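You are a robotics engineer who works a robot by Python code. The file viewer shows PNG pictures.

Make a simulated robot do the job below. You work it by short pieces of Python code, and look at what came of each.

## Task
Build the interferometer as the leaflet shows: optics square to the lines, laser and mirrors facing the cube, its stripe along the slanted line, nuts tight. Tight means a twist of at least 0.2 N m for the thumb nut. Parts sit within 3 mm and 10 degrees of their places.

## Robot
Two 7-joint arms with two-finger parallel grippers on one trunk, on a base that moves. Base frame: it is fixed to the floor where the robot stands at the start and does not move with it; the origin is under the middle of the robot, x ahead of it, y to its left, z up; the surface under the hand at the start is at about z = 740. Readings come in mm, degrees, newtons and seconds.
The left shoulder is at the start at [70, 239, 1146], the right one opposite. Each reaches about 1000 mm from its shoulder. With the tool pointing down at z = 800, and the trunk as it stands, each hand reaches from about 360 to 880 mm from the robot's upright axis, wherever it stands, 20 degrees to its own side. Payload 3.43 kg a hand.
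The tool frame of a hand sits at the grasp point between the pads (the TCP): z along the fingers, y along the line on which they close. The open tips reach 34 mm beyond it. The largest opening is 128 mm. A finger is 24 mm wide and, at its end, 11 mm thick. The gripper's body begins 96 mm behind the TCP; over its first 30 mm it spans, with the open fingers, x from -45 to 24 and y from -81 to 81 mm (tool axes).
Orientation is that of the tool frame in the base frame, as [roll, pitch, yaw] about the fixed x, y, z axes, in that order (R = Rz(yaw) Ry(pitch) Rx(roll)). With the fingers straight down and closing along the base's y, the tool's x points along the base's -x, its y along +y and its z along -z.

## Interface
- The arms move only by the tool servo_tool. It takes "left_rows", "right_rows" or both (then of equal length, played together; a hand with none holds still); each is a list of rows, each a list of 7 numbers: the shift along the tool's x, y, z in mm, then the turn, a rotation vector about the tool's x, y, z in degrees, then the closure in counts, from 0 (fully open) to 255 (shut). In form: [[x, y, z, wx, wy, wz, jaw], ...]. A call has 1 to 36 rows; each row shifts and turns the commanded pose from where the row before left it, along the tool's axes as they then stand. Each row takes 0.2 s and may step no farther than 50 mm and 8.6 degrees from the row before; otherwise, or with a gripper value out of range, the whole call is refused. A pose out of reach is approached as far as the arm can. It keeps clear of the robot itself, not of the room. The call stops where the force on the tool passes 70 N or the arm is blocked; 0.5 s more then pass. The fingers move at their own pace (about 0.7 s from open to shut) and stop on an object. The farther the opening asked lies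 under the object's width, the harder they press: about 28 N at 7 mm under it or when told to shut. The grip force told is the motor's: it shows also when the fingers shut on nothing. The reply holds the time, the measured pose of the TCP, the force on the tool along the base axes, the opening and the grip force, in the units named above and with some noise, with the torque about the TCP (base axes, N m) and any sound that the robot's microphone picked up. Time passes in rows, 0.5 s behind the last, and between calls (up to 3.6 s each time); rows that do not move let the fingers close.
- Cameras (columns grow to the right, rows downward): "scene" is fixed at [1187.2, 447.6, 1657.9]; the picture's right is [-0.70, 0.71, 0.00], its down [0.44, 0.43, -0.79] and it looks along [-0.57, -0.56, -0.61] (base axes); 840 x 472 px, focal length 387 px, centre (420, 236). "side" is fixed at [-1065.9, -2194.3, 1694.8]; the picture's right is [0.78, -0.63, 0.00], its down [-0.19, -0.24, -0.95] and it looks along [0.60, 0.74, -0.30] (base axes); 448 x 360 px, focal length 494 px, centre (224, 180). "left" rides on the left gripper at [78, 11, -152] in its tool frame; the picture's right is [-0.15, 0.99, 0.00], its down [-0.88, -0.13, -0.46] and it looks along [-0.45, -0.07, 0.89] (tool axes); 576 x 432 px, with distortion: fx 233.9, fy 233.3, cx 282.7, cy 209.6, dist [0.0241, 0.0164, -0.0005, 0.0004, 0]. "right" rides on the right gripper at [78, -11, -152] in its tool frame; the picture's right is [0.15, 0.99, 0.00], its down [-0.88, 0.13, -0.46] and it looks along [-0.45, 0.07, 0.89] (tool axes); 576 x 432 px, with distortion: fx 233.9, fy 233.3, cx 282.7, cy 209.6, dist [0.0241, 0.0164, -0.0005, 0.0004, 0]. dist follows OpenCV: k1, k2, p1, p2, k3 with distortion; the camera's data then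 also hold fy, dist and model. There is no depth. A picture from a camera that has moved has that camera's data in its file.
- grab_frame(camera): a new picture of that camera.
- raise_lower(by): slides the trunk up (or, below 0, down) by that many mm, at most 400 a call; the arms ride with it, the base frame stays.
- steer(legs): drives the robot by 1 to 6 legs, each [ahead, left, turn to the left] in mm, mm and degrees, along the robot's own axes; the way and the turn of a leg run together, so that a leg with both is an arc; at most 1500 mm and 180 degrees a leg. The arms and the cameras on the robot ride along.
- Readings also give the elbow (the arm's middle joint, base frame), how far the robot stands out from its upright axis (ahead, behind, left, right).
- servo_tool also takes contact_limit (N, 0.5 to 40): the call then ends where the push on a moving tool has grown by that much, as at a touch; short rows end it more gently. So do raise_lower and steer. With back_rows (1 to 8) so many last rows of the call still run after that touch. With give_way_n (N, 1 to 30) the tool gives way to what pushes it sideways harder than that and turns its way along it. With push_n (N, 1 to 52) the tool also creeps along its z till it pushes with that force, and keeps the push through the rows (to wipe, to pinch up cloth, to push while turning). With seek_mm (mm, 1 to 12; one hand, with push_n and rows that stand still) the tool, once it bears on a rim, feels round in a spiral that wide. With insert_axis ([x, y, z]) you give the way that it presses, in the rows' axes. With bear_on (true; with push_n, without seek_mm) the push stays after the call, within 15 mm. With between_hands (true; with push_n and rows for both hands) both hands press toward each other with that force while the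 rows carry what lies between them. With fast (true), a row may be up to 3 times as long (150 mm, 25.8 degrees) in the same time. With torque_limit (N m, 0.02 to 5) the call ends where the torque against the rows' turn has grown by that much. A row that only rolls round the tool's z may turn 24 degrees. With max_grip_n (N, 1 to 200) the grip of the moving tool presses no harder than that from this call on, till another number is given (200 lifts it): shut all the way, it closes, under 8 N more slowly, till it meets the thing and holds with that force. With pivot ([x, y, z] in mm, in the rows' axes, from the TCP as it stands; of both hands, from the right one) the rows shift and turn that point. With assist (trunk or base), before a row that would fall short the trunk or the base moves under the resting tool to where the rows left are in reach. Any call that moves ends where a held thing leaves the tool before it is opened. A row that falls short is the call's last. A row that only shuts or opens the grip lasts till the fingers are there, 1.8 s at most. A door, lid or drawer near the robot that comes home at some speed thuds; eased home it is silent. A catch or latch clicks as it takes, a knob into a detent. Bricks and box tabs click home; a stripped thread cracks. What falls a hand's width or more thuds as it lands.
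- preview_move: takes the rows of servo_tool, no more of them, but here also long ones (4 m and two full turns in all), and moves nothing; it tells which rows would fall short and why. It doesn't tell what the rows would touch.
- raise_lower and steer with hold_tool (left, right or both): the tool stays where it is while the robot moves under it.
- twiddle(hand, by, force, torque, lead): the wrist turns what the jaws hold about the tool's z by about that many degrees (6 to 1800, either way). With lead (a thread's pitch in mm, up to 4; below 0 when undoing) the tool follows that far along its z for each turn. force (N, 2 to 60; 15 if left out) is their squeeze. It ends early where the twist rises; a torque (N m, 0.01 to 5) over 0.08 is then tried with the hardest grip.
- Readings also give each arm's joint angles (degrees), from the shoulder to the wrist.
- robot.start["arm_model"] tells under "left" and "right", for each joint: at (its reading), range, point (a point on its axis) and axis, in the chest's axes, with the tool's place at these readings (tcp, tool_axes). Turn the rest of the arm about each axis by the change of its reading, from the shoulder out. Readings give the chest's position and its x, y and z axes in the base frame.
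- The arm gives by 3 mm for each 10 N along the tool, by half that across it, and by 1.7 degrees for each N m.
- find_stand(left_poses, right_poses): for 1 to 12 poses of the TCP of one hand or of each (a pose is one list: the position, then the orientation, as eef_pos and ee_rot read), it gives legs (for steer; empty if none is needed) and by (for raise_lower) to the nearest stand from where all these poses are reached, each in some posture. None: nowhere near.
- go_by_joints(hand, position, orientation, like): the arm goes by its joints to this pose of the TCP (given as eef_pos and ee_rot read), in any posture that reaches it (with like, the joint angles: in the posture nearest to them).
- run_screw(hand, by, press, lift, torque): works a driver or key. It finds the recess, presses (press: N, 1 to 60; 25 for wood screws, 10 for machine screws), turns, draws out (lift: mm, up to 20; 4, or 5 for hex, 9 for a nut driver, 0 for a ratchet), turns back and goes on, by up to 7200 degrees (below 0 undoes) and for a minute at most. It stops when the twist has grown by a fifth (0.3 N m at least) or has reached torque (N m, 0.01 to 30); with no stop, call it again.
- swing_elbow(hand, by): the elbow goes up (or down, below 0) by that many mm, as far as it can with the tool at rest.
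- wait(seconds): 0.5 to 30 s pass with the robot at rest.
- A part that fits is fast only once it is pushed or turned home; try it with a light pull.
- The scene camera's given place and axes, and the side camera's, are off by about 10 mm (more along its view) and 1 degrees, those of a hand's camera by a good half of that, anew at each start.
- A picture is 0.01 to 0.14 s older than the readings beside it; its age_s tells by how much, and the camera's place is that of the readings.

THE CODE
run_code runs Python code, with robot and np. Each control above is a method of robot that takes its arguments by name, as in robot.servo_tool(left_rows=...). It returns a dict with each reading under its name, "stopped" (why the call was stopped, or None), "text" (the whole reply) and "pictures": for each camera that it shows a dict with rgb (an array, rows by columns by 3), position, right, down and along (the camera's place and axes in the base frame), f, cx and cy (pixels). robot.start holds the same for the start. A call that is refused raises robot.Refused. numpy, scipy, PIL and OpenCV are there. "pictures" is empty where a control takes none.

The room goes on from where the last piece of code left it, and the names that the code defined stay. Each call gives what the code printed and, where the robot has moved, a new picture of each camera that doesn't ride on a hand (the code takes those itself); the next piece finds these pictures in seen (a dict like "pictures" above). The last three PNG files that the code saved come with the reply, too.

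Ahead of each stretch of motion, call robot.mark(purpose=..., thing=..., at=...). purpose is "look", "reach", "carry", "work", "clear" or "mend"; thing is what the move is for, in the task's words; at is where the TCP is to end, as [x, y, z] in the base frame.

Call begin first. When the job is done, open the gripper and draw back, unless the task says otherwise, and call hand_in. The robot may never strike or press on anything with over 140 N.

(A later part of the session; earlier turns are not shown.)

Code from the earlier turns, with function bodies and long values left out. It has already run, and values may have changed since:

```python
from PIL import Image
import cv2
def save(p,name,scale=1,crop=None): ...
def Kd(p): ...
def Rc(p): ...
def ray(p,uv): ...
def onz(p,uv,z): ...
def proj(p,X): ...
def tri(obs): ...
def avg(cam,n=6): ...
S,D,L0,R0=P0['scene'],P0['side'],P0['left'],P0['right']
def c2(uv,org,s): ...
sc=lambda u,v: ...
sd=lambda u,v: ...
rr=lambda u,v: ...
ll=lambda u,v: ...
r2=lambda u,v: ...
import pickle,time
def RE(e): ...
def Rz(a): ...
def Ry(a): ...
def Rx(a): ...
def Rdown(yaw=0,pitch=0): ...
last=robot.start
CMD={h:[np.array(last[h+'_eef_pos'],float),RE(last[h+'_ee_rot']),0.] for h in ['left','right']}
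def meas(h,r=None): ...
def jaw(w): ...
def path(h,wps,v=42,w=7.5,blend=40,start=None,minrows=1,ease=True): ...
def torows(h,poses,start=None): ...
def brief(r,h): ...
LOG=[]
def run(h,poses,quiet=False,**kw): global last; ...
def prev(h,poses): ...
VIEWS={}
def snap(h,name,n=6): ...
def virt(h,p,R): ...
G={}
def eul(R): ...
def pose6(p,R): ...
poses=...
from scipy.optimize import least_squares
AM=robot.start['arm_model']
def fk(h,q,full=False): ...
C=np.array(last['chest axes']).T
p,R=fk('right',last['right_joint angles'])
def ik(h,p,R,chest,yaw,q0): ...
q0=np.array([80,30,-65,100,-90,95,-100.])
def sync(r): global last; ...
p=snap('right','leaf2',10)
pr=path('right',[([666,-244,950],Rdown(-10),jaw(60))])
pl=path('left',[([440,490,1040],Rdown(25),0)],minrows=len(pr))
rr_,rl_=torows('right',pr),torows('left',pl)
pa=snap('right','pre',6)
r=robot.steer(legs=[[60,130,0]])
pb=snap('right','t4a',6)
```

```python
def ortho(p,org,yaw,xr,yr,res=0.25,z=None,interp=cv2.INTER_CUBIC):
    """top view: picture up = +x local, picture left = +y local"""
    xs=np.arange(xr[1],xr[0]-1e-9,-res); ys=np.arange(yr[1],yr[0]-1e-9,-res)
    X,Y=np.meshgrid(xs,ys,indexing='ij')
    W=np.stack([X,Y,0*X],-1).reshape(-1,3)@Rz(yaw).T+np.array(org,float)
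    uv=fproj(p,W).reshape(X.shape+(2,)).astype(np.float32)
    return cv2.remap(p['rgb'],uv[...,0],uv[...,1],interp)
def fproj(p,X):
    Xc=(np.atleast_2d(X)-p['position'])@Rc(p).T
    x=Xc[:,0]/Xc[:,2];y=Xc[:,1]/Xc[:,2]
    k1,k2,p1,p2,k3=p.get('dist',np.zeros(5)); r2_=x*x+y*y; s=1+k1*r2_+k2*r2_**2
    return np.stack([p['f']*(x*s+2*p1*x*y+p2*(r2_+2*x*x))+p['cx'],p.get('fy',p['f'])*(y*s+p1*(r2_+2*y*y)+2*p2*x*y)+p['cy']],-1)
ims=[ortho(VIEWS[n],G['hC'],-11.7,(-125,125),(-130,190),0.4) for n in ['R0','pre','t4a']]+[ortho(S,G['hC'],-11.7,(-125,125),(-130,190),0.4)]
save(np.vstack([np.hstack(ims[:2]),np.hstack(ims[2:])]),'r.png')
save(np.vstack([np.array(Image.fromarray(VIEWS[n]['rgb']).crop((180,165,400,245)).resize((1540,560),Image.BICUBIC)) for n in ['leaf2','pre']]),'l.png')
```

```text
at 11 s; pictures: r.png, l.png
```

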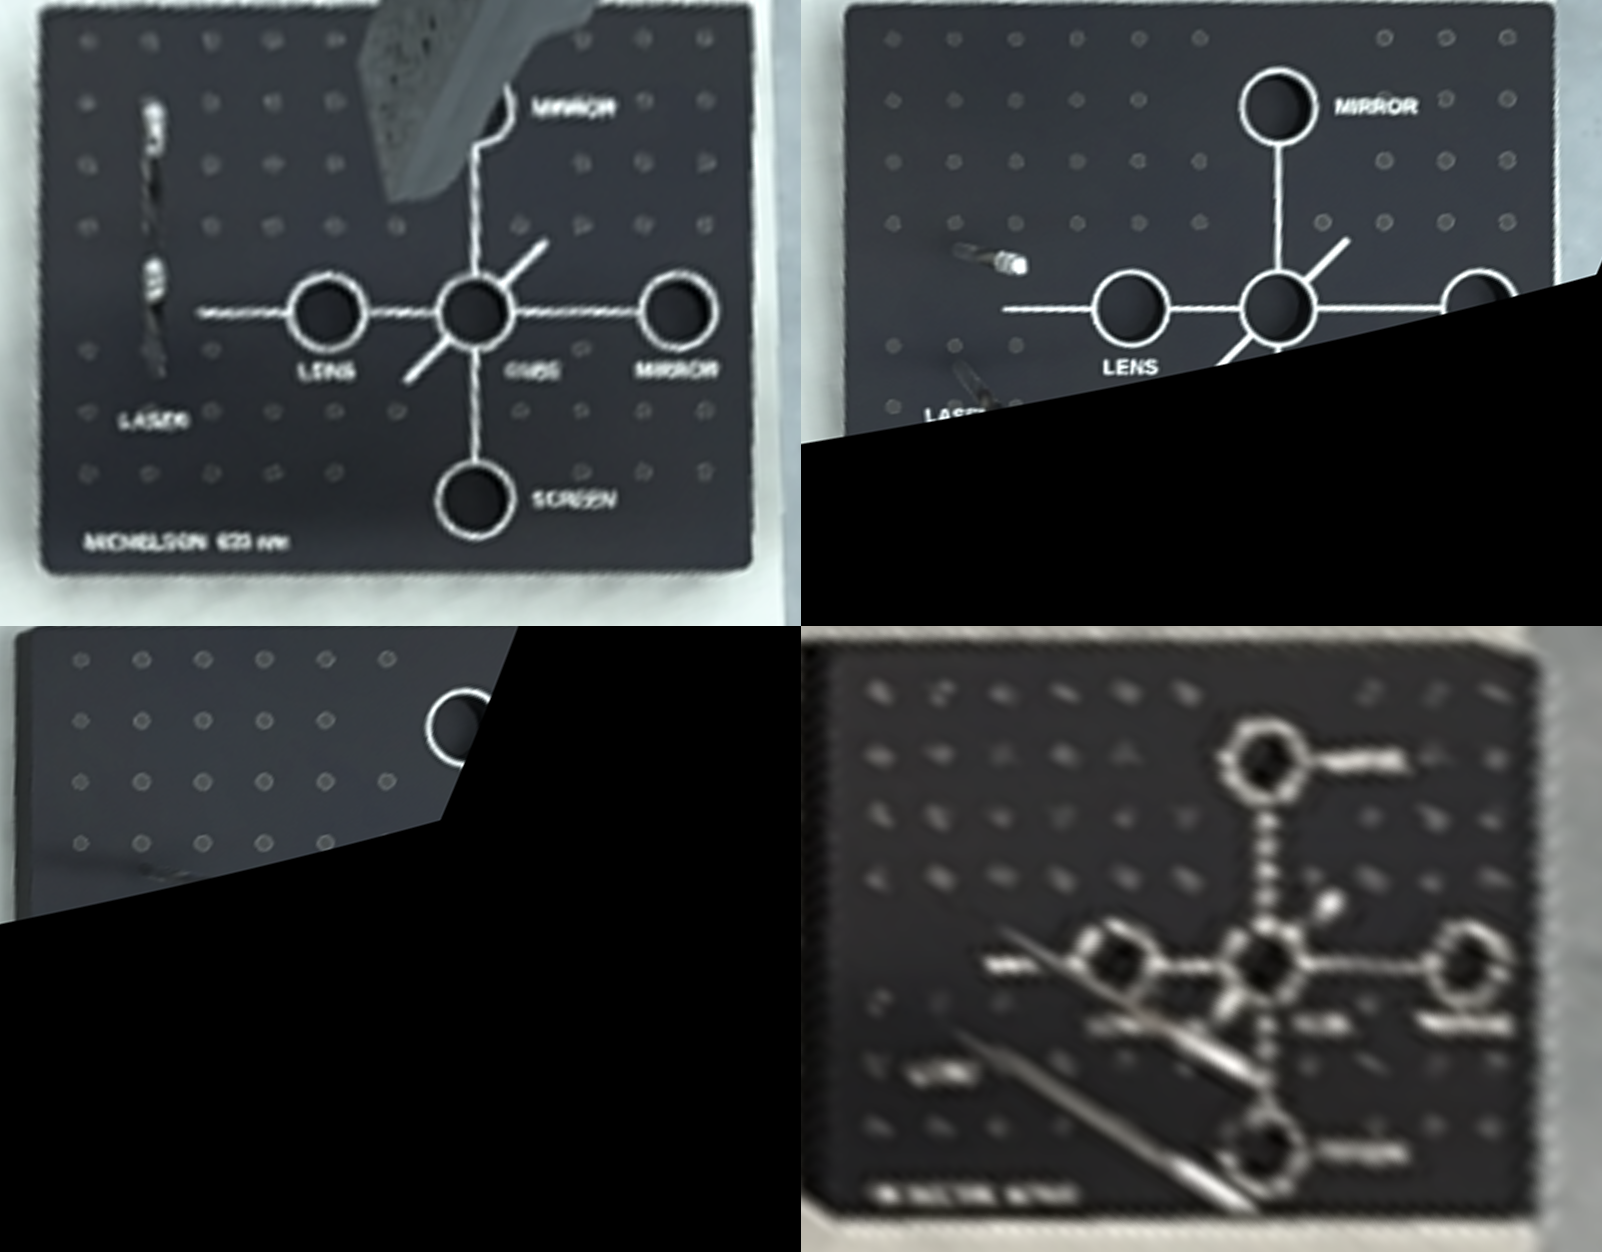

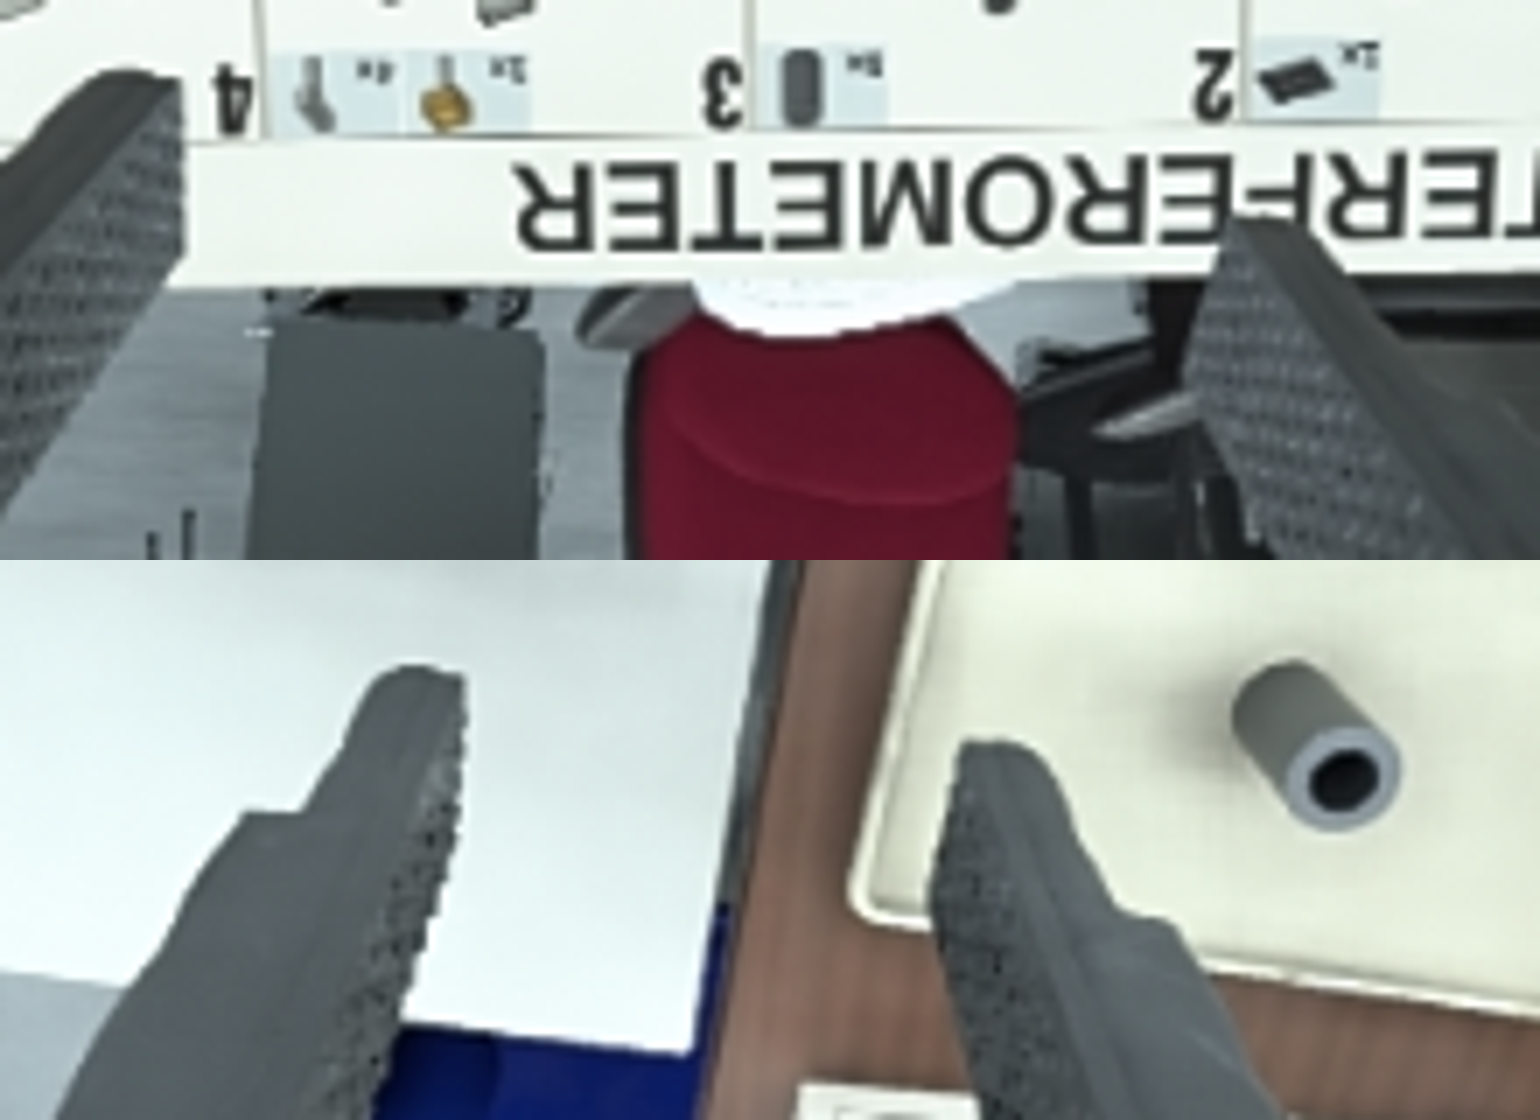

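```python
from scipy.ndimage import map_coordinates,gaussian_filter
from scipy.sparse import lil_matrix
def ortho_n(M):
    U,_,V=np.linalg.svd(M); return U@V
al=np.array([-78,11,152.]); al/=np.linalg.norm(al)
Cn=ortho_n(np.mean([Rc(VIEWS[n])@VIEWS[n]['meas'][1] for n in ['R0','leaf','leaf2','pre','t4a']],0)); tn=np.array([78,-11,-152.]); print(Cn.round(4).tolist())
def rv(v): return cv2.Rodrigues(np.radians(np.array(v,float)))[0]
def toolpose(p):
    """tool pose of the readings that came with the picture"""
    R=ortho_n(Rc(p)).T@Cn; return p['position']-R@tn,R
HE=np.zeros(6); DV={}; BP=np.array([518,-410.3,761,-11.7]); PT={}
BG=dict(gx=110.,gy=156.,sp=25.,L=60.,M1=82.,M2=82.,S=76.); FG=np.array([11.,34.,0.])
def camat(t,R,he=None):
    he=HE if he is None else he
    q={k:R0[k] for k in ['f','fy','cx','cy','dist']}; q['position']=t+R@(tn+he[:3]); q['right'],q['down'],q['along']=Cn@rv(he[3:]).T@R.T; q['t']=t;q['R']=R; return q
def cam(n,he=None,dv=None):
    p=VIEWS[n]; dv=DV.get(n,np.zeros(6)) if dv is None else dv
    if p.get('hand')!='right':
        q=dict(p); q['position']=p['position']+dv[:3]; q['right'],q['down'],q['along']=ortho_n(Rc(p))@rv(dv[3:]).T; return q
    if 'tp' not in p: p['tp']=toolpose(p)
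    t,R=p['tp']; q=camat(t+dv[:3],rv(dv[3:])@R,he); q['rgb']=p['rgb']; return q
VIEWS['S0']=S
def bloc(k,g=None):
    g=g or BG
    if isinstance(k,tuple): return np.array([g['gx']-g['sp']*k[0],g['gy']-g['sp']*k[1],0])
    return np.array(dict(hC=(0,0,0),hL=(0,g['L'],0),hM1=(g['M1'],0,0),hM2=(0,-g['M2'],0),hS=(-g['S'],0,0))[k],float)
HOLES=['hC','hL','hM1','hM2','hS']
def B(v,bp=None):
    bp=BP if bp is None else bp
    return bp[:3]+np.asarray(v,float)@rv([0,0,bp[3]]).T
DOTS=[(0,j) for j in [0,1,2,3,4,5,8,9,10]]+[(1,j) for j in [0,1,2,3,4,9,10]]+[(2,j) for j in [0,1,2,3,4,5,8,9,10]]+[(3,j) for j in [0,2,3,4,5,7,8,9,10]]+[(5,0),(5,2)]+[(6,j) for j in [0,2,3,4,5,7,8,9,10]]+[(7,j) for j in [0,1,2,3,4,8,9,10]]
def tmatch(q,X,fun,rad,srch,res=0.25):
    n=rad+srch
    uv=fproj(q,X+np.array([[rad,rad,0],[-rad,rad,0],[rad,-rad,0],[-rad,-rad,0]])*0.75)
    H,W=q['rgb'].shape[:2]
    if uv.min()<1 or uv[:,0].max()>W-2 or uv[:,1].max()>H-2: return None,0
    im=ortho(q,X,0,(-n,n),(-n,n),res).astype(np.float32).mean(2)
    a=np.arange(-rad,rad+1e-6,res); rr2=np.hypot(*np.meshgrid(a,a))
    mmpx=np.dot(X-q['position'],q['along'])/q['f']
    T=gaussian_filter(fun(rr2).astype(np.float32),0.55*mmpx/res)
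    sc_=cv2.matchTemplate(im,T,cv2.TM_CCOEFF_NORMED,mask=(rr2<=rad).astype(np.float32)); sc_=np.nan_to_num(sc_,posinf=0,neginf=0)
    i,j=np.unravel_index(sc_.argmax(),sc_.shape)
    if min(i,j)==0 or max(i,j)==sc_.shape[0]-1: return None,0
    sp=lambda a,b,c:0.5*(a-c)/(a-2*b+c-1e-12)
    di=sp(*sc_[i-1:i+2,j]);dj=sp(*sc_[i,j-1:j+2])
    return X+np.array([srch-(i+di)*res,srch-(j+dj)*res,0]),sc_[i,j]
OBS={}
def detboard(n,srch=7,dots=True,holes=HOLES,thr=0.7):
    q=cam(n); o=OBS.setdefault(n,{}); 
    for k in list(o):
        if k in DOTS or k in HOLES: del o[k]
    for k in (DOTS if dots else [])+list(holes):
        X=B(bloc(k))
        Y,s=tmatch(q,X,(lambda r:(r>2.0)&(r<3.0)),6,srch) if isinstance(k,tuple) else tmatch(q,X,(lambda r:(r>14)&(r<16)),19,srch)
        if Y is not None and s>thr: o[k]=(fproj(q,Y)[0],0.25 if isinstance(k,tuple) else 0.15)
    print(n,len(o),'obs')
def dethole(n,k,r,rad,srch=7,sig=0.35):
    q=cam(n); Y,s=tmatch(q,PT[k],lambda x:x>r,rad,srch)
    if Y is not None and s>0.7: OBS.setdefault(n,{})[k]=(fproj(q,Y)[0],sig)
    else: print('miss',n,k,s)
FOBS=[((1,-1),128,(205.6,175.6),.4),((-1,-1),128,(206.2,201.1),.4),((1,1),128,(355.4,195.5),.5),((-1,1),128,(347.8,219.5),.8),((1,-1),59.8,(245.9,181.1),.4),((1,1),59.8,(316.5,190.5),.4)]
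def BA(show=True,sigp=0.6,sigr=0.1):
    global HE,BP,FG
    vs=[n for n in OBS if OBS[n]]; ps=[k for k in PT if sum(k in OBS[n] for n in vs)>=1]; gk=list(BG)
    x0=np.r_[HE,BP,[BG[k] for k in gk],FG,np.concatenate([DV.get(n,np.zeros(6)) for n in vs]),np.concatenate([PT[k] for k in ps])]
    o1=10+len(gk);o2=o1+3;o3=o2+6*len(vs); pi={k:i for i,k in enumerate(ps)}; P00=x0[o3:].copy()
    pre={n:(list(OBS[n]),np.array([v[0] for v in OBS[n].values()]),np.array([v[1] for v in OBS[n].values()])) for n in vs}
    def f(x,det=False):
        g=dict(zip(gk,x[10:o1])); pts=x[o3:].reshape(-1,3); res=[]; D_={}
        Rb=rv([0,0,x[9]]); bw={k:x[6:9]+Rb@bloc(k,g) for k in DOTS+HOLES}
        for i,n in enumerate(vs):
            dv=x[o2+6*i:o2+6*i+6]; q=cam(n,x[:6],dv); ks,uv,sg=pre[n]
            e=fproj(q,np.array([pts[pi[k]] if k in pi else bw[k] for k in ks]))-uv; D_[n]=e
            e=e/sg[:,None]; m=np.linalg.norm(e,axis=1,keepdims=True)+1e-9
            res.append((e*np.sqrt(4*np.log1p(m*m/4))/m).ravel())
            res.append(dv/([sigp]*3+[sigr]*3 if VIEWS[n].get('hand')=='right' else [10]*3+[1]*3))
        q=camat(np.zeros(3),np.eye(3),x[:6]); a,zt,dw=x[o1:o2]
        e=fproj(q,np.array([[s[0]*a,s[1]*(w+dw)/2,zt] for s,w,_,_ in FOBS]))-np.array([o[2] for o in FOBS]); D_['fing']=e
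        res+= [(e/np.array([o[3] for o in FOBS])[:,None]).ravel(),x[:6]/[4,4,4,.6,.6,.6],[(g['sp']-25)/0.02,(a-11)/1.5,(zt-34)/0.7,dw/0.7],(x[o3:]-P00)/30]
        return D_ if det else np.concatenate(res)
    s=least_squares(f,x0,method='lm',diff_step=None,max_nfev=15*len(x0)); x=s.x
    sd_=np.sqrt(np.diag(np.linalg.pinv(s.jac.T@s.jac)))
    HE=x[:6];BP=x[6:10];BG.update(zip(gk,x[10:o1]));FG=x[o1:o2]
    for i,n in enumerate(vs): DV[n]=x[o2+6*i:o2+6*i+6]
    for k in ps: PT[k]=x[o3:].reshape(-1,3)[pi[k]]
    D_=f(x,True)
    print('HE',HE,'+-',sd_[:6]);print('BP',BP,'+-',sd_[6:10],{k:round(float(v),2) for k,v in BG.items()},'FG',FG)
    if show:
        for n in vs: print(n,len(D_[n]),'dv',DV[n],'rms %.2f'%np.sqrt((D_[n]**2).mean()),[(k,e.round(1).tolist()) for k,e in zip(pre[n][0],D_[n]) if np.abs(e).max()>0.9])
        print('fing',D_['fing'].round(1).tolist())
        for k in ps: print(k,PT[k],'+-',sd_[o3:].reshape(-1,3)[pi[k]],sum(k in OBS[n] for n in vs))
for n in ['R0','pre','t4a']: detboard(n)
detboard('S0',srch=16,dots=False,thr=0.5)
PT.update(t1=[485,8,789],t2=[516,100.5,789],t3=[600,288,789],t4=[725.6,-113.5,789],t5=[769,96,789],n2=[688,275,760],n1=[620,65,755],bl1=G['bl1'],bl2=G['bl2'],c2=G['clh'],c1=[640,100,769])
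for k in PT: PT[k]=np.array(PT[k],float)
man={'S0':dict(t1=sc(882,400),t2=sc(961,490),t3=sc(1135,738),t4=sc(538,493),t5=sc(710,718),n2=sc(1025,848),n1=sc(814,567),bl1=sc(694,320),bl2=sc(637,336),c2=sc(890,667),c1=sc(846,610)),
'L0':dict(t1=ll(437,190),t2=ll(715,241),t3=ll(1222,384),t4=ll(437,725),t5=ll(878,746),n2=ll(1206,538),bl1=ll(84,430),bl2=ll(111,538),c2=ll(918,507)),
'R0':dict(t1=r2(811,339),t2=r2(888,380),t3=r2(1022,471),t4=r2(636,520),bl1=r2(663,394),bl2=r2(634,431)),
'pre':dict(t4=r2(743,392),t5=r2(1016,435),n1=r2(1013,217),bl1=r2(783,84),bl2=r2(731,186),c1=r2(1077,241)),
't4a':dict(t4=r2(567,322),t5=r2(856,370),n1=r2(830,128),bl2=r2(481,62),c1=r2(896,154),c2=r2(968,171))}
for n in man:
    for k,uv in man[n].items(): OBS.setdefault(n,{})[k]=(np.array(uv),0.45)
t=time.time();BA();print(time.time()-t)
```

```text
[[0.1453, 0.9894, 0.0], [-0.8808, 0.1294, -0.4554], [-0.4506, 0.0661, 0.8903]]
R0 54 obs
pre 40 obs
t4a 19 obs
S0 5 obs
HE [ 4.94  0.91 -1.36 -0.16  0.33  0.29] +- [0.62 0.4  1.23 0.09 0.11 0.13]
BP [ 511.56 -410.66  758.92  -11.87] +- [0.8  0.55 1.36 0.13] {'gx': 110.02, 'gy': 157.0, 'sp': 25.0, 'L': 60.04, 'M1': 81.89, 'M2': 82.01, 'S': 75.93} FG [11.81 34.01  0.49]
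R0 60 dv [-0.09 -0.12  0.04  0.07 -0.01 -0.01] rms 0.21 [((1, 1), [0.3, 1.7]), ('t4', [0.3, 1.0])]
pre 46 dv [ 0.51  0.63 -0.4   0.02 -0.04 -0.01] rms 0.09 []
t4a 25 dv [-0.44 -0.54  0.38 -0.05  0.06 -0.02] rms 0.13 []
S0 16 dv [ 9.52  7.33 -3.05 -0.31  0.09  0.06] rms 0.18 []
L0 9 dv [-6.64  0.85  2.53  0.17 -0.39  0.64] rms 0.26 []
fing [[-0.1, 0.1], [-0.5, 0.1], [-0.3, -0.1], [0.1, -0.6], [0.7, 0.1], [0.1, -0.1]]
t1 [483.99   8.64 785.21] +- [1.05 1.05 1.86] 3
t2 [514.99 102.04 784.1 ] +- [1.22 1.23 1.92] 3
t3 [600.54 291.74 782.96] +- [1.61 1.56 1.96] 3
t4 [ 729.98 -112.78  785.25] +- [0.95 0.7  1.72] 5
t5 [775.24  96.56 784.73] +- [1.21 1.12 1.71] 4
n2 [692.19 277.68 755.46] +- [1.73 1.54 2.39] 2
n1 [622.62  56.94 757.55] +- [1.02 1.1  1.92] 3
bl1 [ 548.08 -130.26  819.37] +- [0.77 0.65 1.56] 4
bl2 [ 591.71 -149.58  819.45] +- [0.73 0.55 1.55] 5
c2 [651.94 144.84 762.41] +- [1.19 1.23 1.84] 3
c1 [639.58  97.75 763.13] +- [1.08 1.21 1.87] 3
1.2489595413208008
at 11 s; pictures: none, as the robot has not moved
```

```python
def circ(c,r,R=np.eye(3),n=48):
    a=np.linspace(0,2*np.pi,n+1); return np.array(c,float)+np.stack([r*np.cos(a),r*np.sin(a),0*a],1)@R.T
def boxl(c,R,lo,hi):
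    V=np.array([[x,y,z] for x in (lo[0],hi[0]) for y in (lo[1],hi[1]) for z in (lo[2],hi[2])])@R.T+c
    return [np.linspace(V[i],V[j],6) for i in range(8) for j in range(i+1,8) if bin(i^j).count('1')==1]
def zoom(q,X,half=40,s=8,curves=(),uv=None,gamma=1,ticks=True):
    c=np.round(fproj(q,np.array(X,float))[0] if uv is None else uv).astype(int); hx,hy=(half,half) if np.isscalar(half) else half
    x0,y0=c[0]-hx,c[1]-hy
    im=np.array(Image.fromarray(q['rgb']).crop((x0,y0,x0+2*hx,y0+2*hy)).resize((2*hx*s,2*hy*s),Image.BICUBIC))
    if gamma!=1: im=(255*(im/255.)**gamma).astype(np.uint8)
    for cu in curves:
        col=(255,0,255)
        if isinstance(cu,tuple): cu,col=cu
        u=(fproj(q,cu)-[x0,y0]+0.5)*s-0.5
        cv2.polylines(im,[np.round(u*16).astype(np.int32)],False,col,1,cv2.LINE_AA,4)
    if ticks:
        for u in range(x0,x0+2*hx):
            if u%10==0: x=int((u-x0+.5)*s); cv2.line(im,(x,0),(x,8),(255,0,0),1); cv2.putText(im,str(u),(x-12,20),0,0.4,(255,0,0),1)
        for v in range(y0,y0+2*hy):
            if v%10==0: y=int((v-y0+.5)*s); cv2.line(im,(0,y),(8,y),(255,0,0),1); cv2.putText(im,str(v),(9,y+4),0,0.4,(255,0,0),1)
    return im
# ---- generic edge fitting: a model gives (points, tangents) of its visible edges for a camera
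def e_circle(c,r,R=np.eye(3),a0=0,a1=360,n=36):
    a=np.radians(np.linspace(a0,a1,n,endpoint=False)+(a1-a0)/n/2)
    return c+np.stack([r*np.cos(a),r*np.sin(a),0*a],1)@R.T,np.stack([-np.sin(a),np.cos(a),0*a],1)@R.T
def e_line(a,b,n=10,m=0.12):
    t=np.linspace(m,1-m,n)[:,None]; return a+(b-a)*t,np.tile((b-a)/np.linalg.norm(b-a),(n,1))
def cat(es): return np.vstack([e[0] for e in es]),np.vstack([e[1] for e in es])
def fmask(q,w,P_):
    """True where the point is hidden by, or next to, a finger"""
    if 't' not in q: return np.zeros(len(P_),bool)
    o=q['R'].T@(q['position']-q['t']); X=(P_-q['t'])@q['R']; hid=np.zeros(len(X),bool)
    for lo,hi in [([-13,w/2-1.2,-96],[13,w/2+12.5,35]),([-13,w/2-1.2,-96],[13,w/2+22,-10]),([-13,-w/2-12.5,-96],[13,-w/2+1.2,35]),([-13,-w/2-22,-96],[13,-w/2+1.2,-10]),([-45,-81,-126],[26,81,-94])]:
        hid|=hitbox(o,X,lo,hi,1.3)
    return hid
def hitbox(o,X,lo,hi,tmax=0.998):
    d=X-o; d=np.where(np.abs(d)<1e-9,1e-9,d); t0=(np.array(lo)-o)/d;t1=(np.array(hi)-o)/d
    a=np.minimum(t0,t1).max(1);b=np.maximum(t0,t1).min(1); return (a<b)&(a<tmax)&(b>0)
def efit(model,par,free,views,srch=(3,2,1.5,1.2),prior={},thr=4,verbose=True):
    """par: dict; free: names; model(par,q)->(P,T[,visible])"""
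    par=dict(par); qs=[(cam(n),VIEWS[n].get('w',0)) if isinstance(n,str) else n for n in views]; p0=dict(par)
    for sr in srch:
        M=[]
        for q,w in qs:
            e=model(par,q); P_,T=e[:2]; u=fproj(q,P_); t=fproj(q,P_+0.05*T)-u; t/=np.linalg.norm(t,axis=1,keepdims=True)+1e-12; nr=np.stack([-t[:,1],t[:,0]],1)
            H,W=q['rgb'].shape[:2]; ok=(u[:,0]>3)&(u[:,0]<W-4)&(u[:,1]>3)&(u[:,1]<H-4)&~fmask(q,w,P_)
            if len(e)>2: ok&=e[2]
            s=np.arange(-sr-0.5,sr+0.51,0.125); U=(u[:,None]+s[None,:,None]*nr[:,None]).astype(np.float32)
            I=np.mean([cv2.remap(q['rgb'].astype(np.float32),U[...,0]+np.float32(k*t[:,:1]),U[...,1]+np.float32(k*t[:,1:]),cv2.INTER_CUBIC) for k in (-0.7,0,0.7)],0)
            g=np.linalg.norm(I[:,8:]-I[:,:-8],axis=2)/1.73; sm=s[4:-4]
            pk=(g[:,1:-1]>=g[:,:-2])&(g[:,1:-1]>=g[:,2:]); sco=np.where(pk,g[:,1:-1]*np.exp(-(sm[1:-1]/sr)**2*0.7),0); i=sco.argmax(1)
            ok&=sco.max(1)>thr; M.append((ok,u+sm[1:-1][i][:,None]*nr,nr))
        def f(x):
            pp=dict(par); pp.update(zip(free,x))
            return np.concatenate([(((fproj(q,model(pp,q)[0])-m[1])*m[2]).sum(1))[m[0]]/0.3 for (q,w),m in zip(qs,M)]+[[(pp[k]-p0[k])/prior.get(k,20) for k in free]])
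        so=least_squares(f,[par[k] for k in free],loss='cauchy',f_scale=1.5); par.update(zip(free,[float(v) for v in so.x]))
    sd_=np.sqrt(np.diag(np.linalg.pinv(so.jac.T@so.jac)))
    if verbose: print('  fit',' '.join(f'{k}={par[k]:.2f}({s:.2f})' for k,s in zip(free,sd_)),'n',[int(m[0].sum()) for m in M],'mad px %.2f'%(np.median(np.abs(so.fun))*0.3))
    return par
def ecurves(model,par,q,col=(255,0,255)):
    e=model(par,q); ok=e[2] if len(e)>2 else np.ones(len(e[0]),bool)
    return [(np.array([p-0.35*t,p+0.35*t]),col) for p,t in zip(e[0][ok],e[1][ok])]
def PR(p): return np.array([p['x'],p['y'],p['z']]),rv([p.get('rx',0),p.get('ry',0),0])@rv([0,0,p.get('yaw',0)])
def m_tube(p,q):
    c,R=PR(p); o=R.T@(q['position']-c); d=np.hypot(*o[:2]); a=np.degrees(np.arctan2(o[1],o[0])); b=np.degrees(np.arccos(min(0.99,p['ro']/d))); bot=c-R[:,2]*p['h']
    es=[e_circle(c,p['ro'],R),e_circle(c,p['ri'],R,n=24),e_circle(bot,p['ro'],R,a-b,a+b,16)]
    for s in (-1,1):
        v=R@np.array([np.cos(np.radians(a+s*b)),np.sin(np.radians(a+s*b)),0])*p['ro']; es.append(e_line(c+v,bot+v,8))
    P_,T=cat(es); ok=np.ones(len(P_),bool)
    if p.get('nobot'): ok[60:76]=False
    return P_,T,ok
OB={}
ims=[]
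for k in ['t4','t5']:
    OB[k]=efit(m_tube,dict(x=PT[k][0],y=PT[k][1],z=785,ro=12.3,ri=6.8,h=42),['x','y','z','ro','ri','h'],['pre','t4a']+(['R0'] if k=='t4' else []))
    for n in ['pre','t4a']: ims.append(zoom(cam(n),PT[k]-[0,0,20],24,8,ecurves(m_tube,OB[k],cam(n))))
q=cam('pre'); q2=cam('t4a')
im2=[zoom(q_,B(bloc(k)),24,8,[circ(B(bloc(k)),12.5),(circ(B(bloc(k))-[0,0,10],12.5),(0,255,0))],gamma=0.55) for q_,k in [(q,'hC'),(q,'hL'),(q,'hM1'),(q2,'hM1')]]
save(np.vstack([np.hstack(ims),np.hstack(im2)]),'r.png')
```

```text
fit x=731.51(0.09) y=-111.61(0.06) z=784.50(0.22) ro=12.34(0.05) ri=7.11(0.07) h=41.32(0.34) n [92, 92, 92] mad px 0.08
  fit x=775.96(0.15) y=96.56(0.25) z=785.53(0.29) ro=12.27(0.05) ri=7.13(0.07) h=41.33(0.20) n [92, 92] mad px 0.07
at 11 s; pictures: r.png
```

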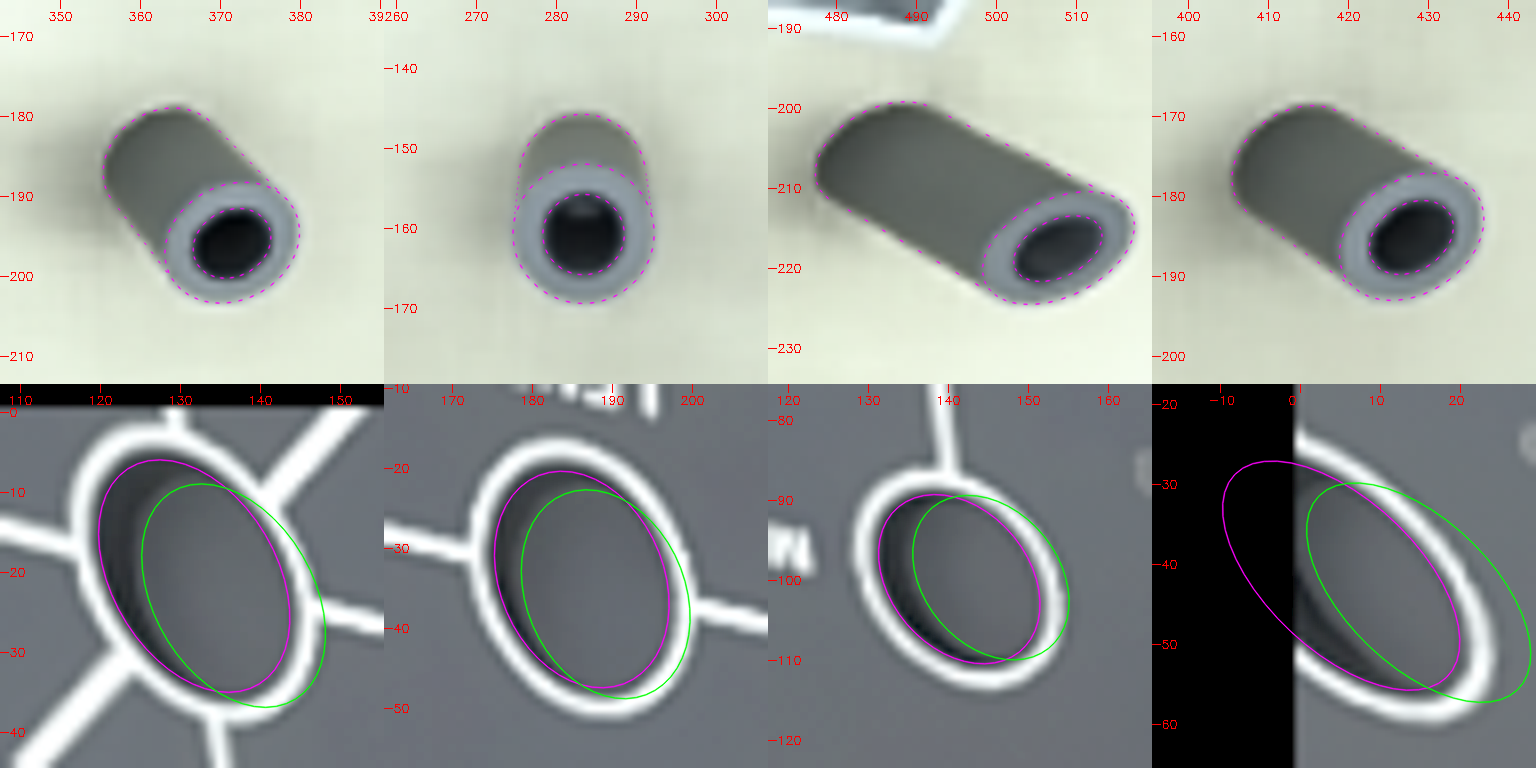

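```python
BG.update(gx=110.,gy=157.,sp=25.,L=60.,M1=82.,M2=82.,S=76.)
TUBE=dict(ro=12.25,ri=7.1,h=41.3)
def tubeobs(n,k,v=False):
    p=efit(m_tube,dict(x=PT[k][0],y=PT[k][1],z=PT[k][2],**TUBE),['x','y'],[n],verbose=v)
    OBS.setdefault(n,{})[k]=(fproj(cam(n),PR(p)[0])[0],0.15); return p
for n,ks in dict(R0=['t1','t2','t3','t4'],pre=['t4','t5'],t4a=['t4','t5'],S0=['t1','t2','t3','t4','t5'],L0=['t1','t2','t3']).items():
    for k in ks: tubeobs(n,k)
BA(False); print({k:PT[k] for k in PT if k[0]=='t'})
def mark(pu,th,at): robot.mark(purpose=pu,thing=th,at=[round(float(x),1) for x in at])
YB=-11.87
tg=np.array([PT['t4'][0],PT['t4'][1],799.5])
mark('reach','post holder',tg)
r=run('right',path('right',[(tg,Rdown(YB),jaw(40))]))
p=snap('right','t4b'); q=cam('t4b'); print('camtool',q['t'],eul(q['R']))
f=efit(m_tube,dict(x=PT['t4'][0],y=PT['t4'][1],z=PT['t4'][2],**TUBE),['x','y','ro','ri','h'],['t4b'])
print('in tool',q['R'].T@(PR(f)[0]-q['t']))
save(np.hstack([zoom(q,None,(288,150),2,uv=(288,150),ticks=False),zoom(q,PT['t4'],(40,50),6,ecurves(m_tube,f,q))]),'r.png')
```

```text
HE [ 4.88  0.91 -1.25 -0.16  0.34  0.28] +- [0.62 0.39 1.23 0.09 0.11 0.13]
BP [ 511.6  -410.72  758.79  -11.86] +- [0.79 0.54 1.35 0.13] {'gx': 110.02, 'gy': 157.01, 'sp': 25.0, 'L': 60.04, 'M1': 81.9, 'M2': 82.01, 'S': 75.93} FG [11.81 34.05  0.45]
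{'t1': array([484.86,   9.61, 784.76]), 't2': array([515.45, 103.55, 784.91]), 't3': array([602.07, 292.92, 784.61]), 't4': array([ 731.37, -111.67,  784.54]), 't5': array([776.32,  97.29, 784.43])}
t=13.2 right pos [ 730.6 -112.7  796.7] rot [180.0, -0.1, 168.0] F [-1.2, 0.9, 0.0] T [-0.01, 0.01, -0.03] w 38.7 g 0.6 | cmd-meas [0.77 1.03 2.8 ] stop: None
    ["right joints allow a turn about the tool's z of: [300.0, -50.0]"]
camtool [ 732.88 -112.06  796.64] [179.9704749505834, 0.0242139469028608, 168.17355833666113]
  fit x=732.93(0.11) y=-111.31(0.10) ro=12.10(0.13) ri=6.79(0.09) h=51.25(0.79) n [37] mad px 0.14
in tool [ 0.11  0.74 12.1 ]
at 13 s; pictures: scene, side, r.png
```

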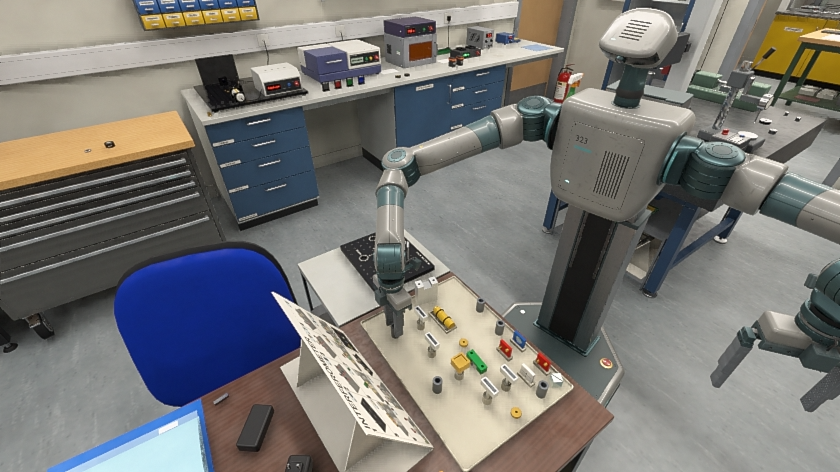

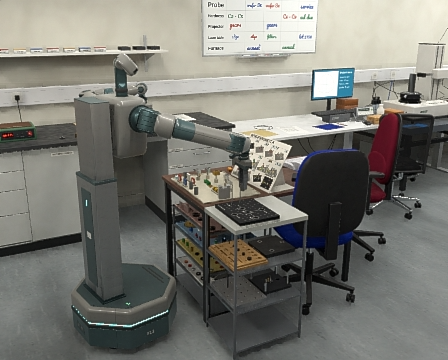

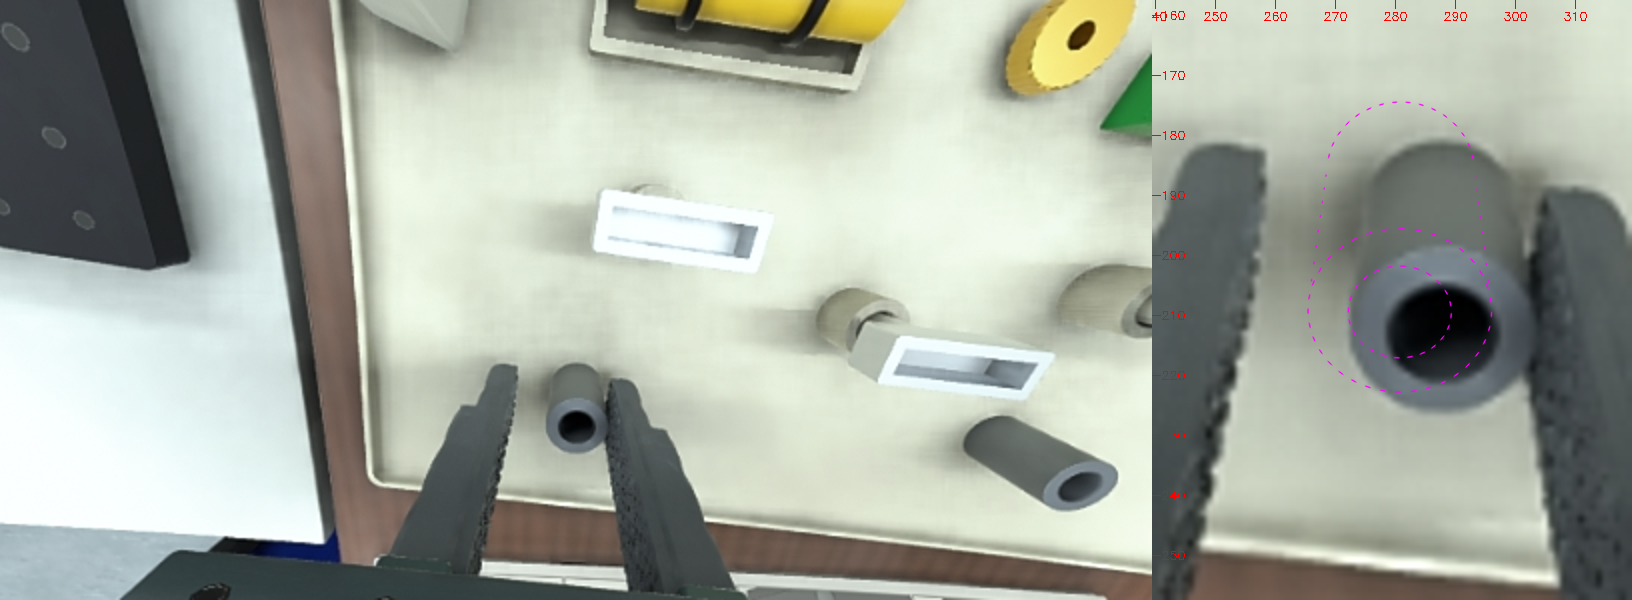

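```python
p=snap('right','t4b'); q=cam('t4b'); print('camtool',q['t'],eul(q['R']))
cs=[circ(B(bloc(k)),2.5) for k in DOTS if k[0]<2 and k[1]<3]+[circ(PT[k],r_) for k,r_ in [('t4',12),('t5',12),('n1',3)]]
save(zoom(q,None,(288,150),3,cs,uv=(288,150)),'r.png')
print(last['text'])
```

```text
camtool [ 732.88 -112.06  796.64] [179.9704749505834, 0.0242139469028608, 168.17355833666113]
time_s: 13.2
left_eef_pos: [499.8, 619.6, 1043.4]
left_ee_rot: [180.0, 0.0, -154.9]
left_ft_force: [-1.0, -0.8, 0.2]
left_torque: [0.0, 0.06, 0.02]
left_grip_width: 128.0
left_grasp_force: 0.1
left_joint angles: [78.1, 83.2, -67.8, 120.1, 93.8, -99.5, 62.0]
left_elbow: [213.3, 794.2, 1222.1]
right_eef_pos: [730.6, -112.7, 796.7]
right_ee_rot: [180.0, -0.1, 168.0]
right_ft_force: [-1.2, 0.9, 0.0]
right_torque: [-0.01, 0.01, -0.03]
right_grip_width: 38.7
right_grasp_force: 0.6
right_joint angles: [71.8, 35.4, -89.3, 80.8, -103.3, 77.8, -121.4]
right_elbow: [477.8, -332.0, 1109.8]
right joints allow a turn about the tool's z of: [300.0, -50.0]
trunk travel left (down, up): [-708.0, 232.0]
robot x, y, heading: [64.3, 130.1, 0.4]
stands out: [726.0, 299.0, 738.0, 534.0]
chest position: [64.5, 132.4, 1227.7]
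chest axes: [[1.0, -0.0002, -0.0036], [0.0002, 1.0, -0.0011], [0.0036, 0.0011, 1.0]]
at 13 s; pictures: r.png
```

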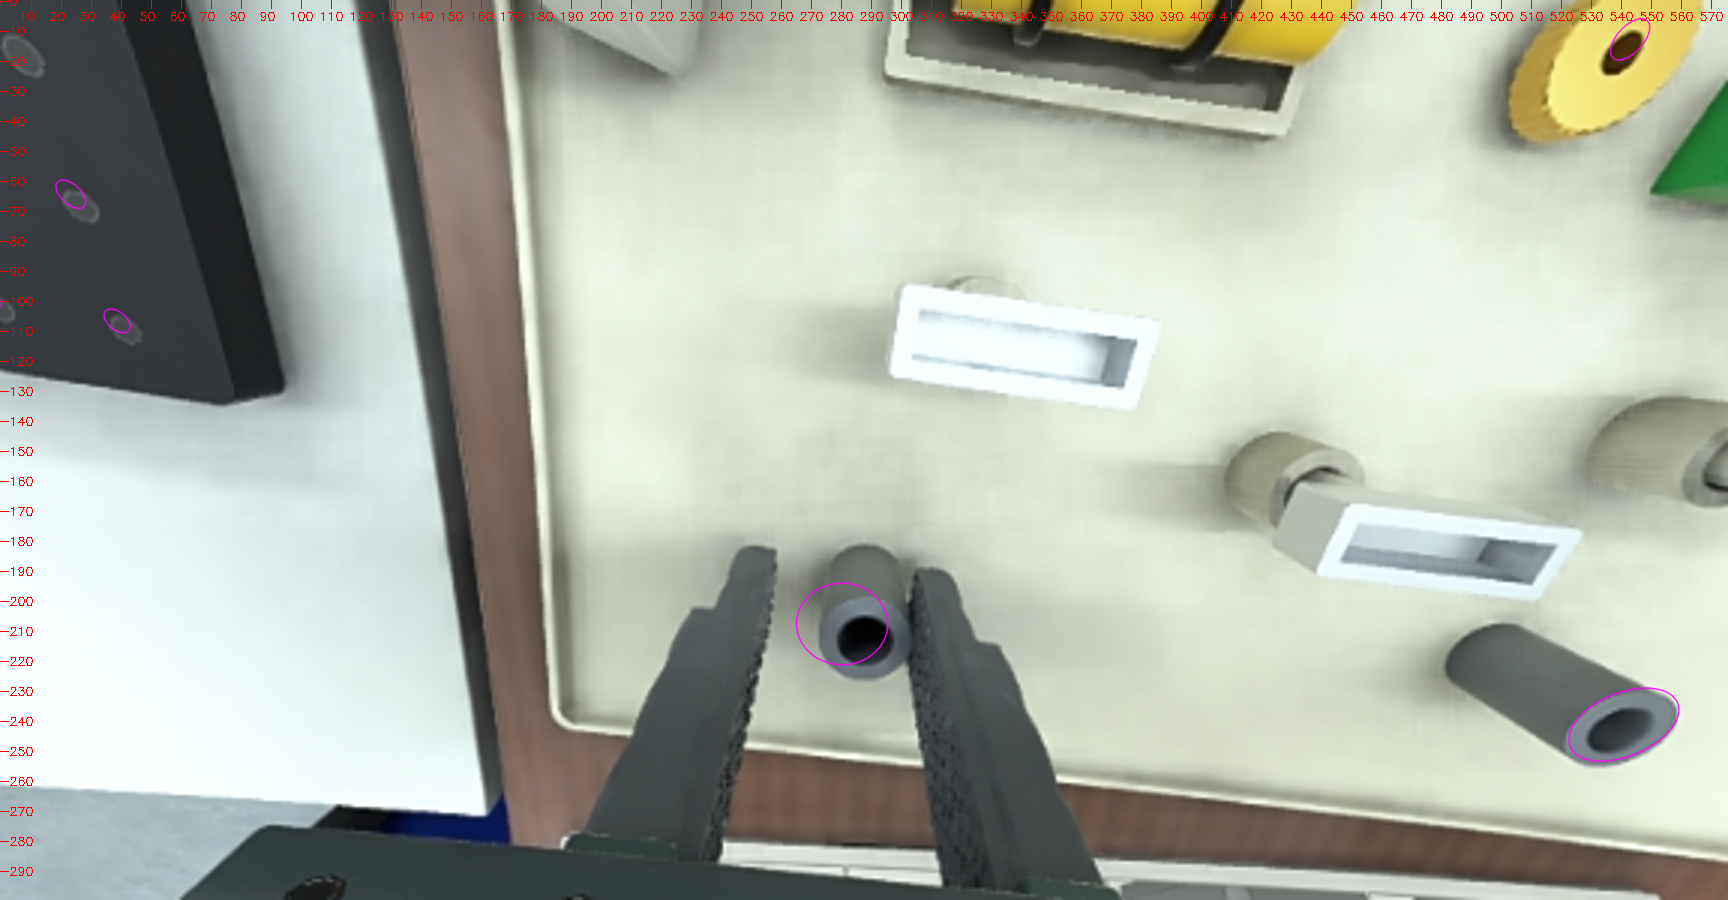

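```python
S1=avg('scene',8)
OBS['t4b']={}
detboard('t4b'); tubeobs('t4b','t5',True)
for n in ['pre','t4a','t4b']: dethole(n,'n1',2.6,6,6,0.2)
BA(True,sigp=1.5)
q=cam('t4b'); x=onz(q,(287.5,212),784.5); print(x)
f=efit(m_tube,dict(x=x[0],y=x[1],z=PT['t4'][2],rx=0,ry=0,**TUBE),['x','y','z','rx','ry'],['t4b'])
save(np.hstack([zoom(S,None,25,10,uv=(396,325)),zoom(S1,None,25,10,uv=(396,325)),zoom(q,x-[0,0,15],25,10,ecurves(m_tube,f,q))]),'r.png')
```

```text
t4b 2 obs
  fit x=777.78(0.05) y=97.15(0.05) n [92] mad px 0.15
miss t4b n1 0
HE [ 4.95  0.8  -1.19 -0.18  0.31  0.25] +- [0.62 0.44 1.23 0.09 0.11 0.15]
BP [ 512.31 -410.71  758.56  -11.82] +- [1.11 0.89 1.5  0.16] {'gx': 110.02, 'gy': 157.0, 'sp': 25.0, 'L': 60.04, 'M1': 81.91, 'M2': 82.0, 'S': 75.93} FG [11.82 34.05  0.44]
R0 60 dv [ 0.38 -0.28 -0.15  0.07 -0.01  0.01] rms 0.18 [((1, 1), [0.3, 1.7])]
pre 46 dv [ 1.1   0.78 -0.64 -0.   -0.01  0.01] rms 0.08 []
t4a 25 dv [-0.16 -0.54  0.41 -0.03  0.02 -0.01] rms 0.07 []
S0 16 dv [ 9.23  6.62 -0.26 -0.23 -0.01  0.07] rms 0.13 []
L0 9 dv [-4.47  2.14  3.24  0.22 -0.25  0.42] rms 0.44 [('t4', [1.4, 1.1])]
t4b 3 dv [-1.44 -0.16  0.32 -0.01  0.02 -0.03] rms 0.06 []
fing [[-0.1, 0.1], [-0.5, 0.1], [-0.3, -0.1], [0.1, -0.6], [0.7, 0.1], [0.1, -0.1]]
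t1 [485.25   9.64 784.54] +- [1.11 1.05 1.68] 3
t2 [515.8  103.65 784.71] +- [1.27 1.15 1.71] 3
t3 [602.31 293.15 784.52] +- [1.68 1.35 1.75] 3
t4 [ 731.86 -111.54  784.45] +- [1.   0.85 1.55] 5
t5 [776.71  97.54 784.29] +- [1.28 1.1  1.58] 5
n2 [693.02 278.27 756.38] +- [1.86 1.44 2.24] 2
n1 [622.94  57.36 757.  ] +- [1.17 1.11 1.77] 3
bl1 [ 548.46 -130.2   818.71] +- [0.97 0.92 1.64] 4
bl2 [ 592.13 -149.58  818.89] +- [0.95 0.85 1.64] 5
c2 [652.41 145.25 762.09] +- [1.39 1.24 1.79] 3
c1 [639.87  97.84 762.8 ] +- [1.28 1.28 1.86] 3
[ 734.13 -106.31  784.5 ]
  fit x=733.68(0.35) y=-105.98(0.07) z=787.22(0.70) rx=1.00(0.20) ry=-0.70(0.22) n [74] mad px 0.16
at 13 s; pictures: r.png
```

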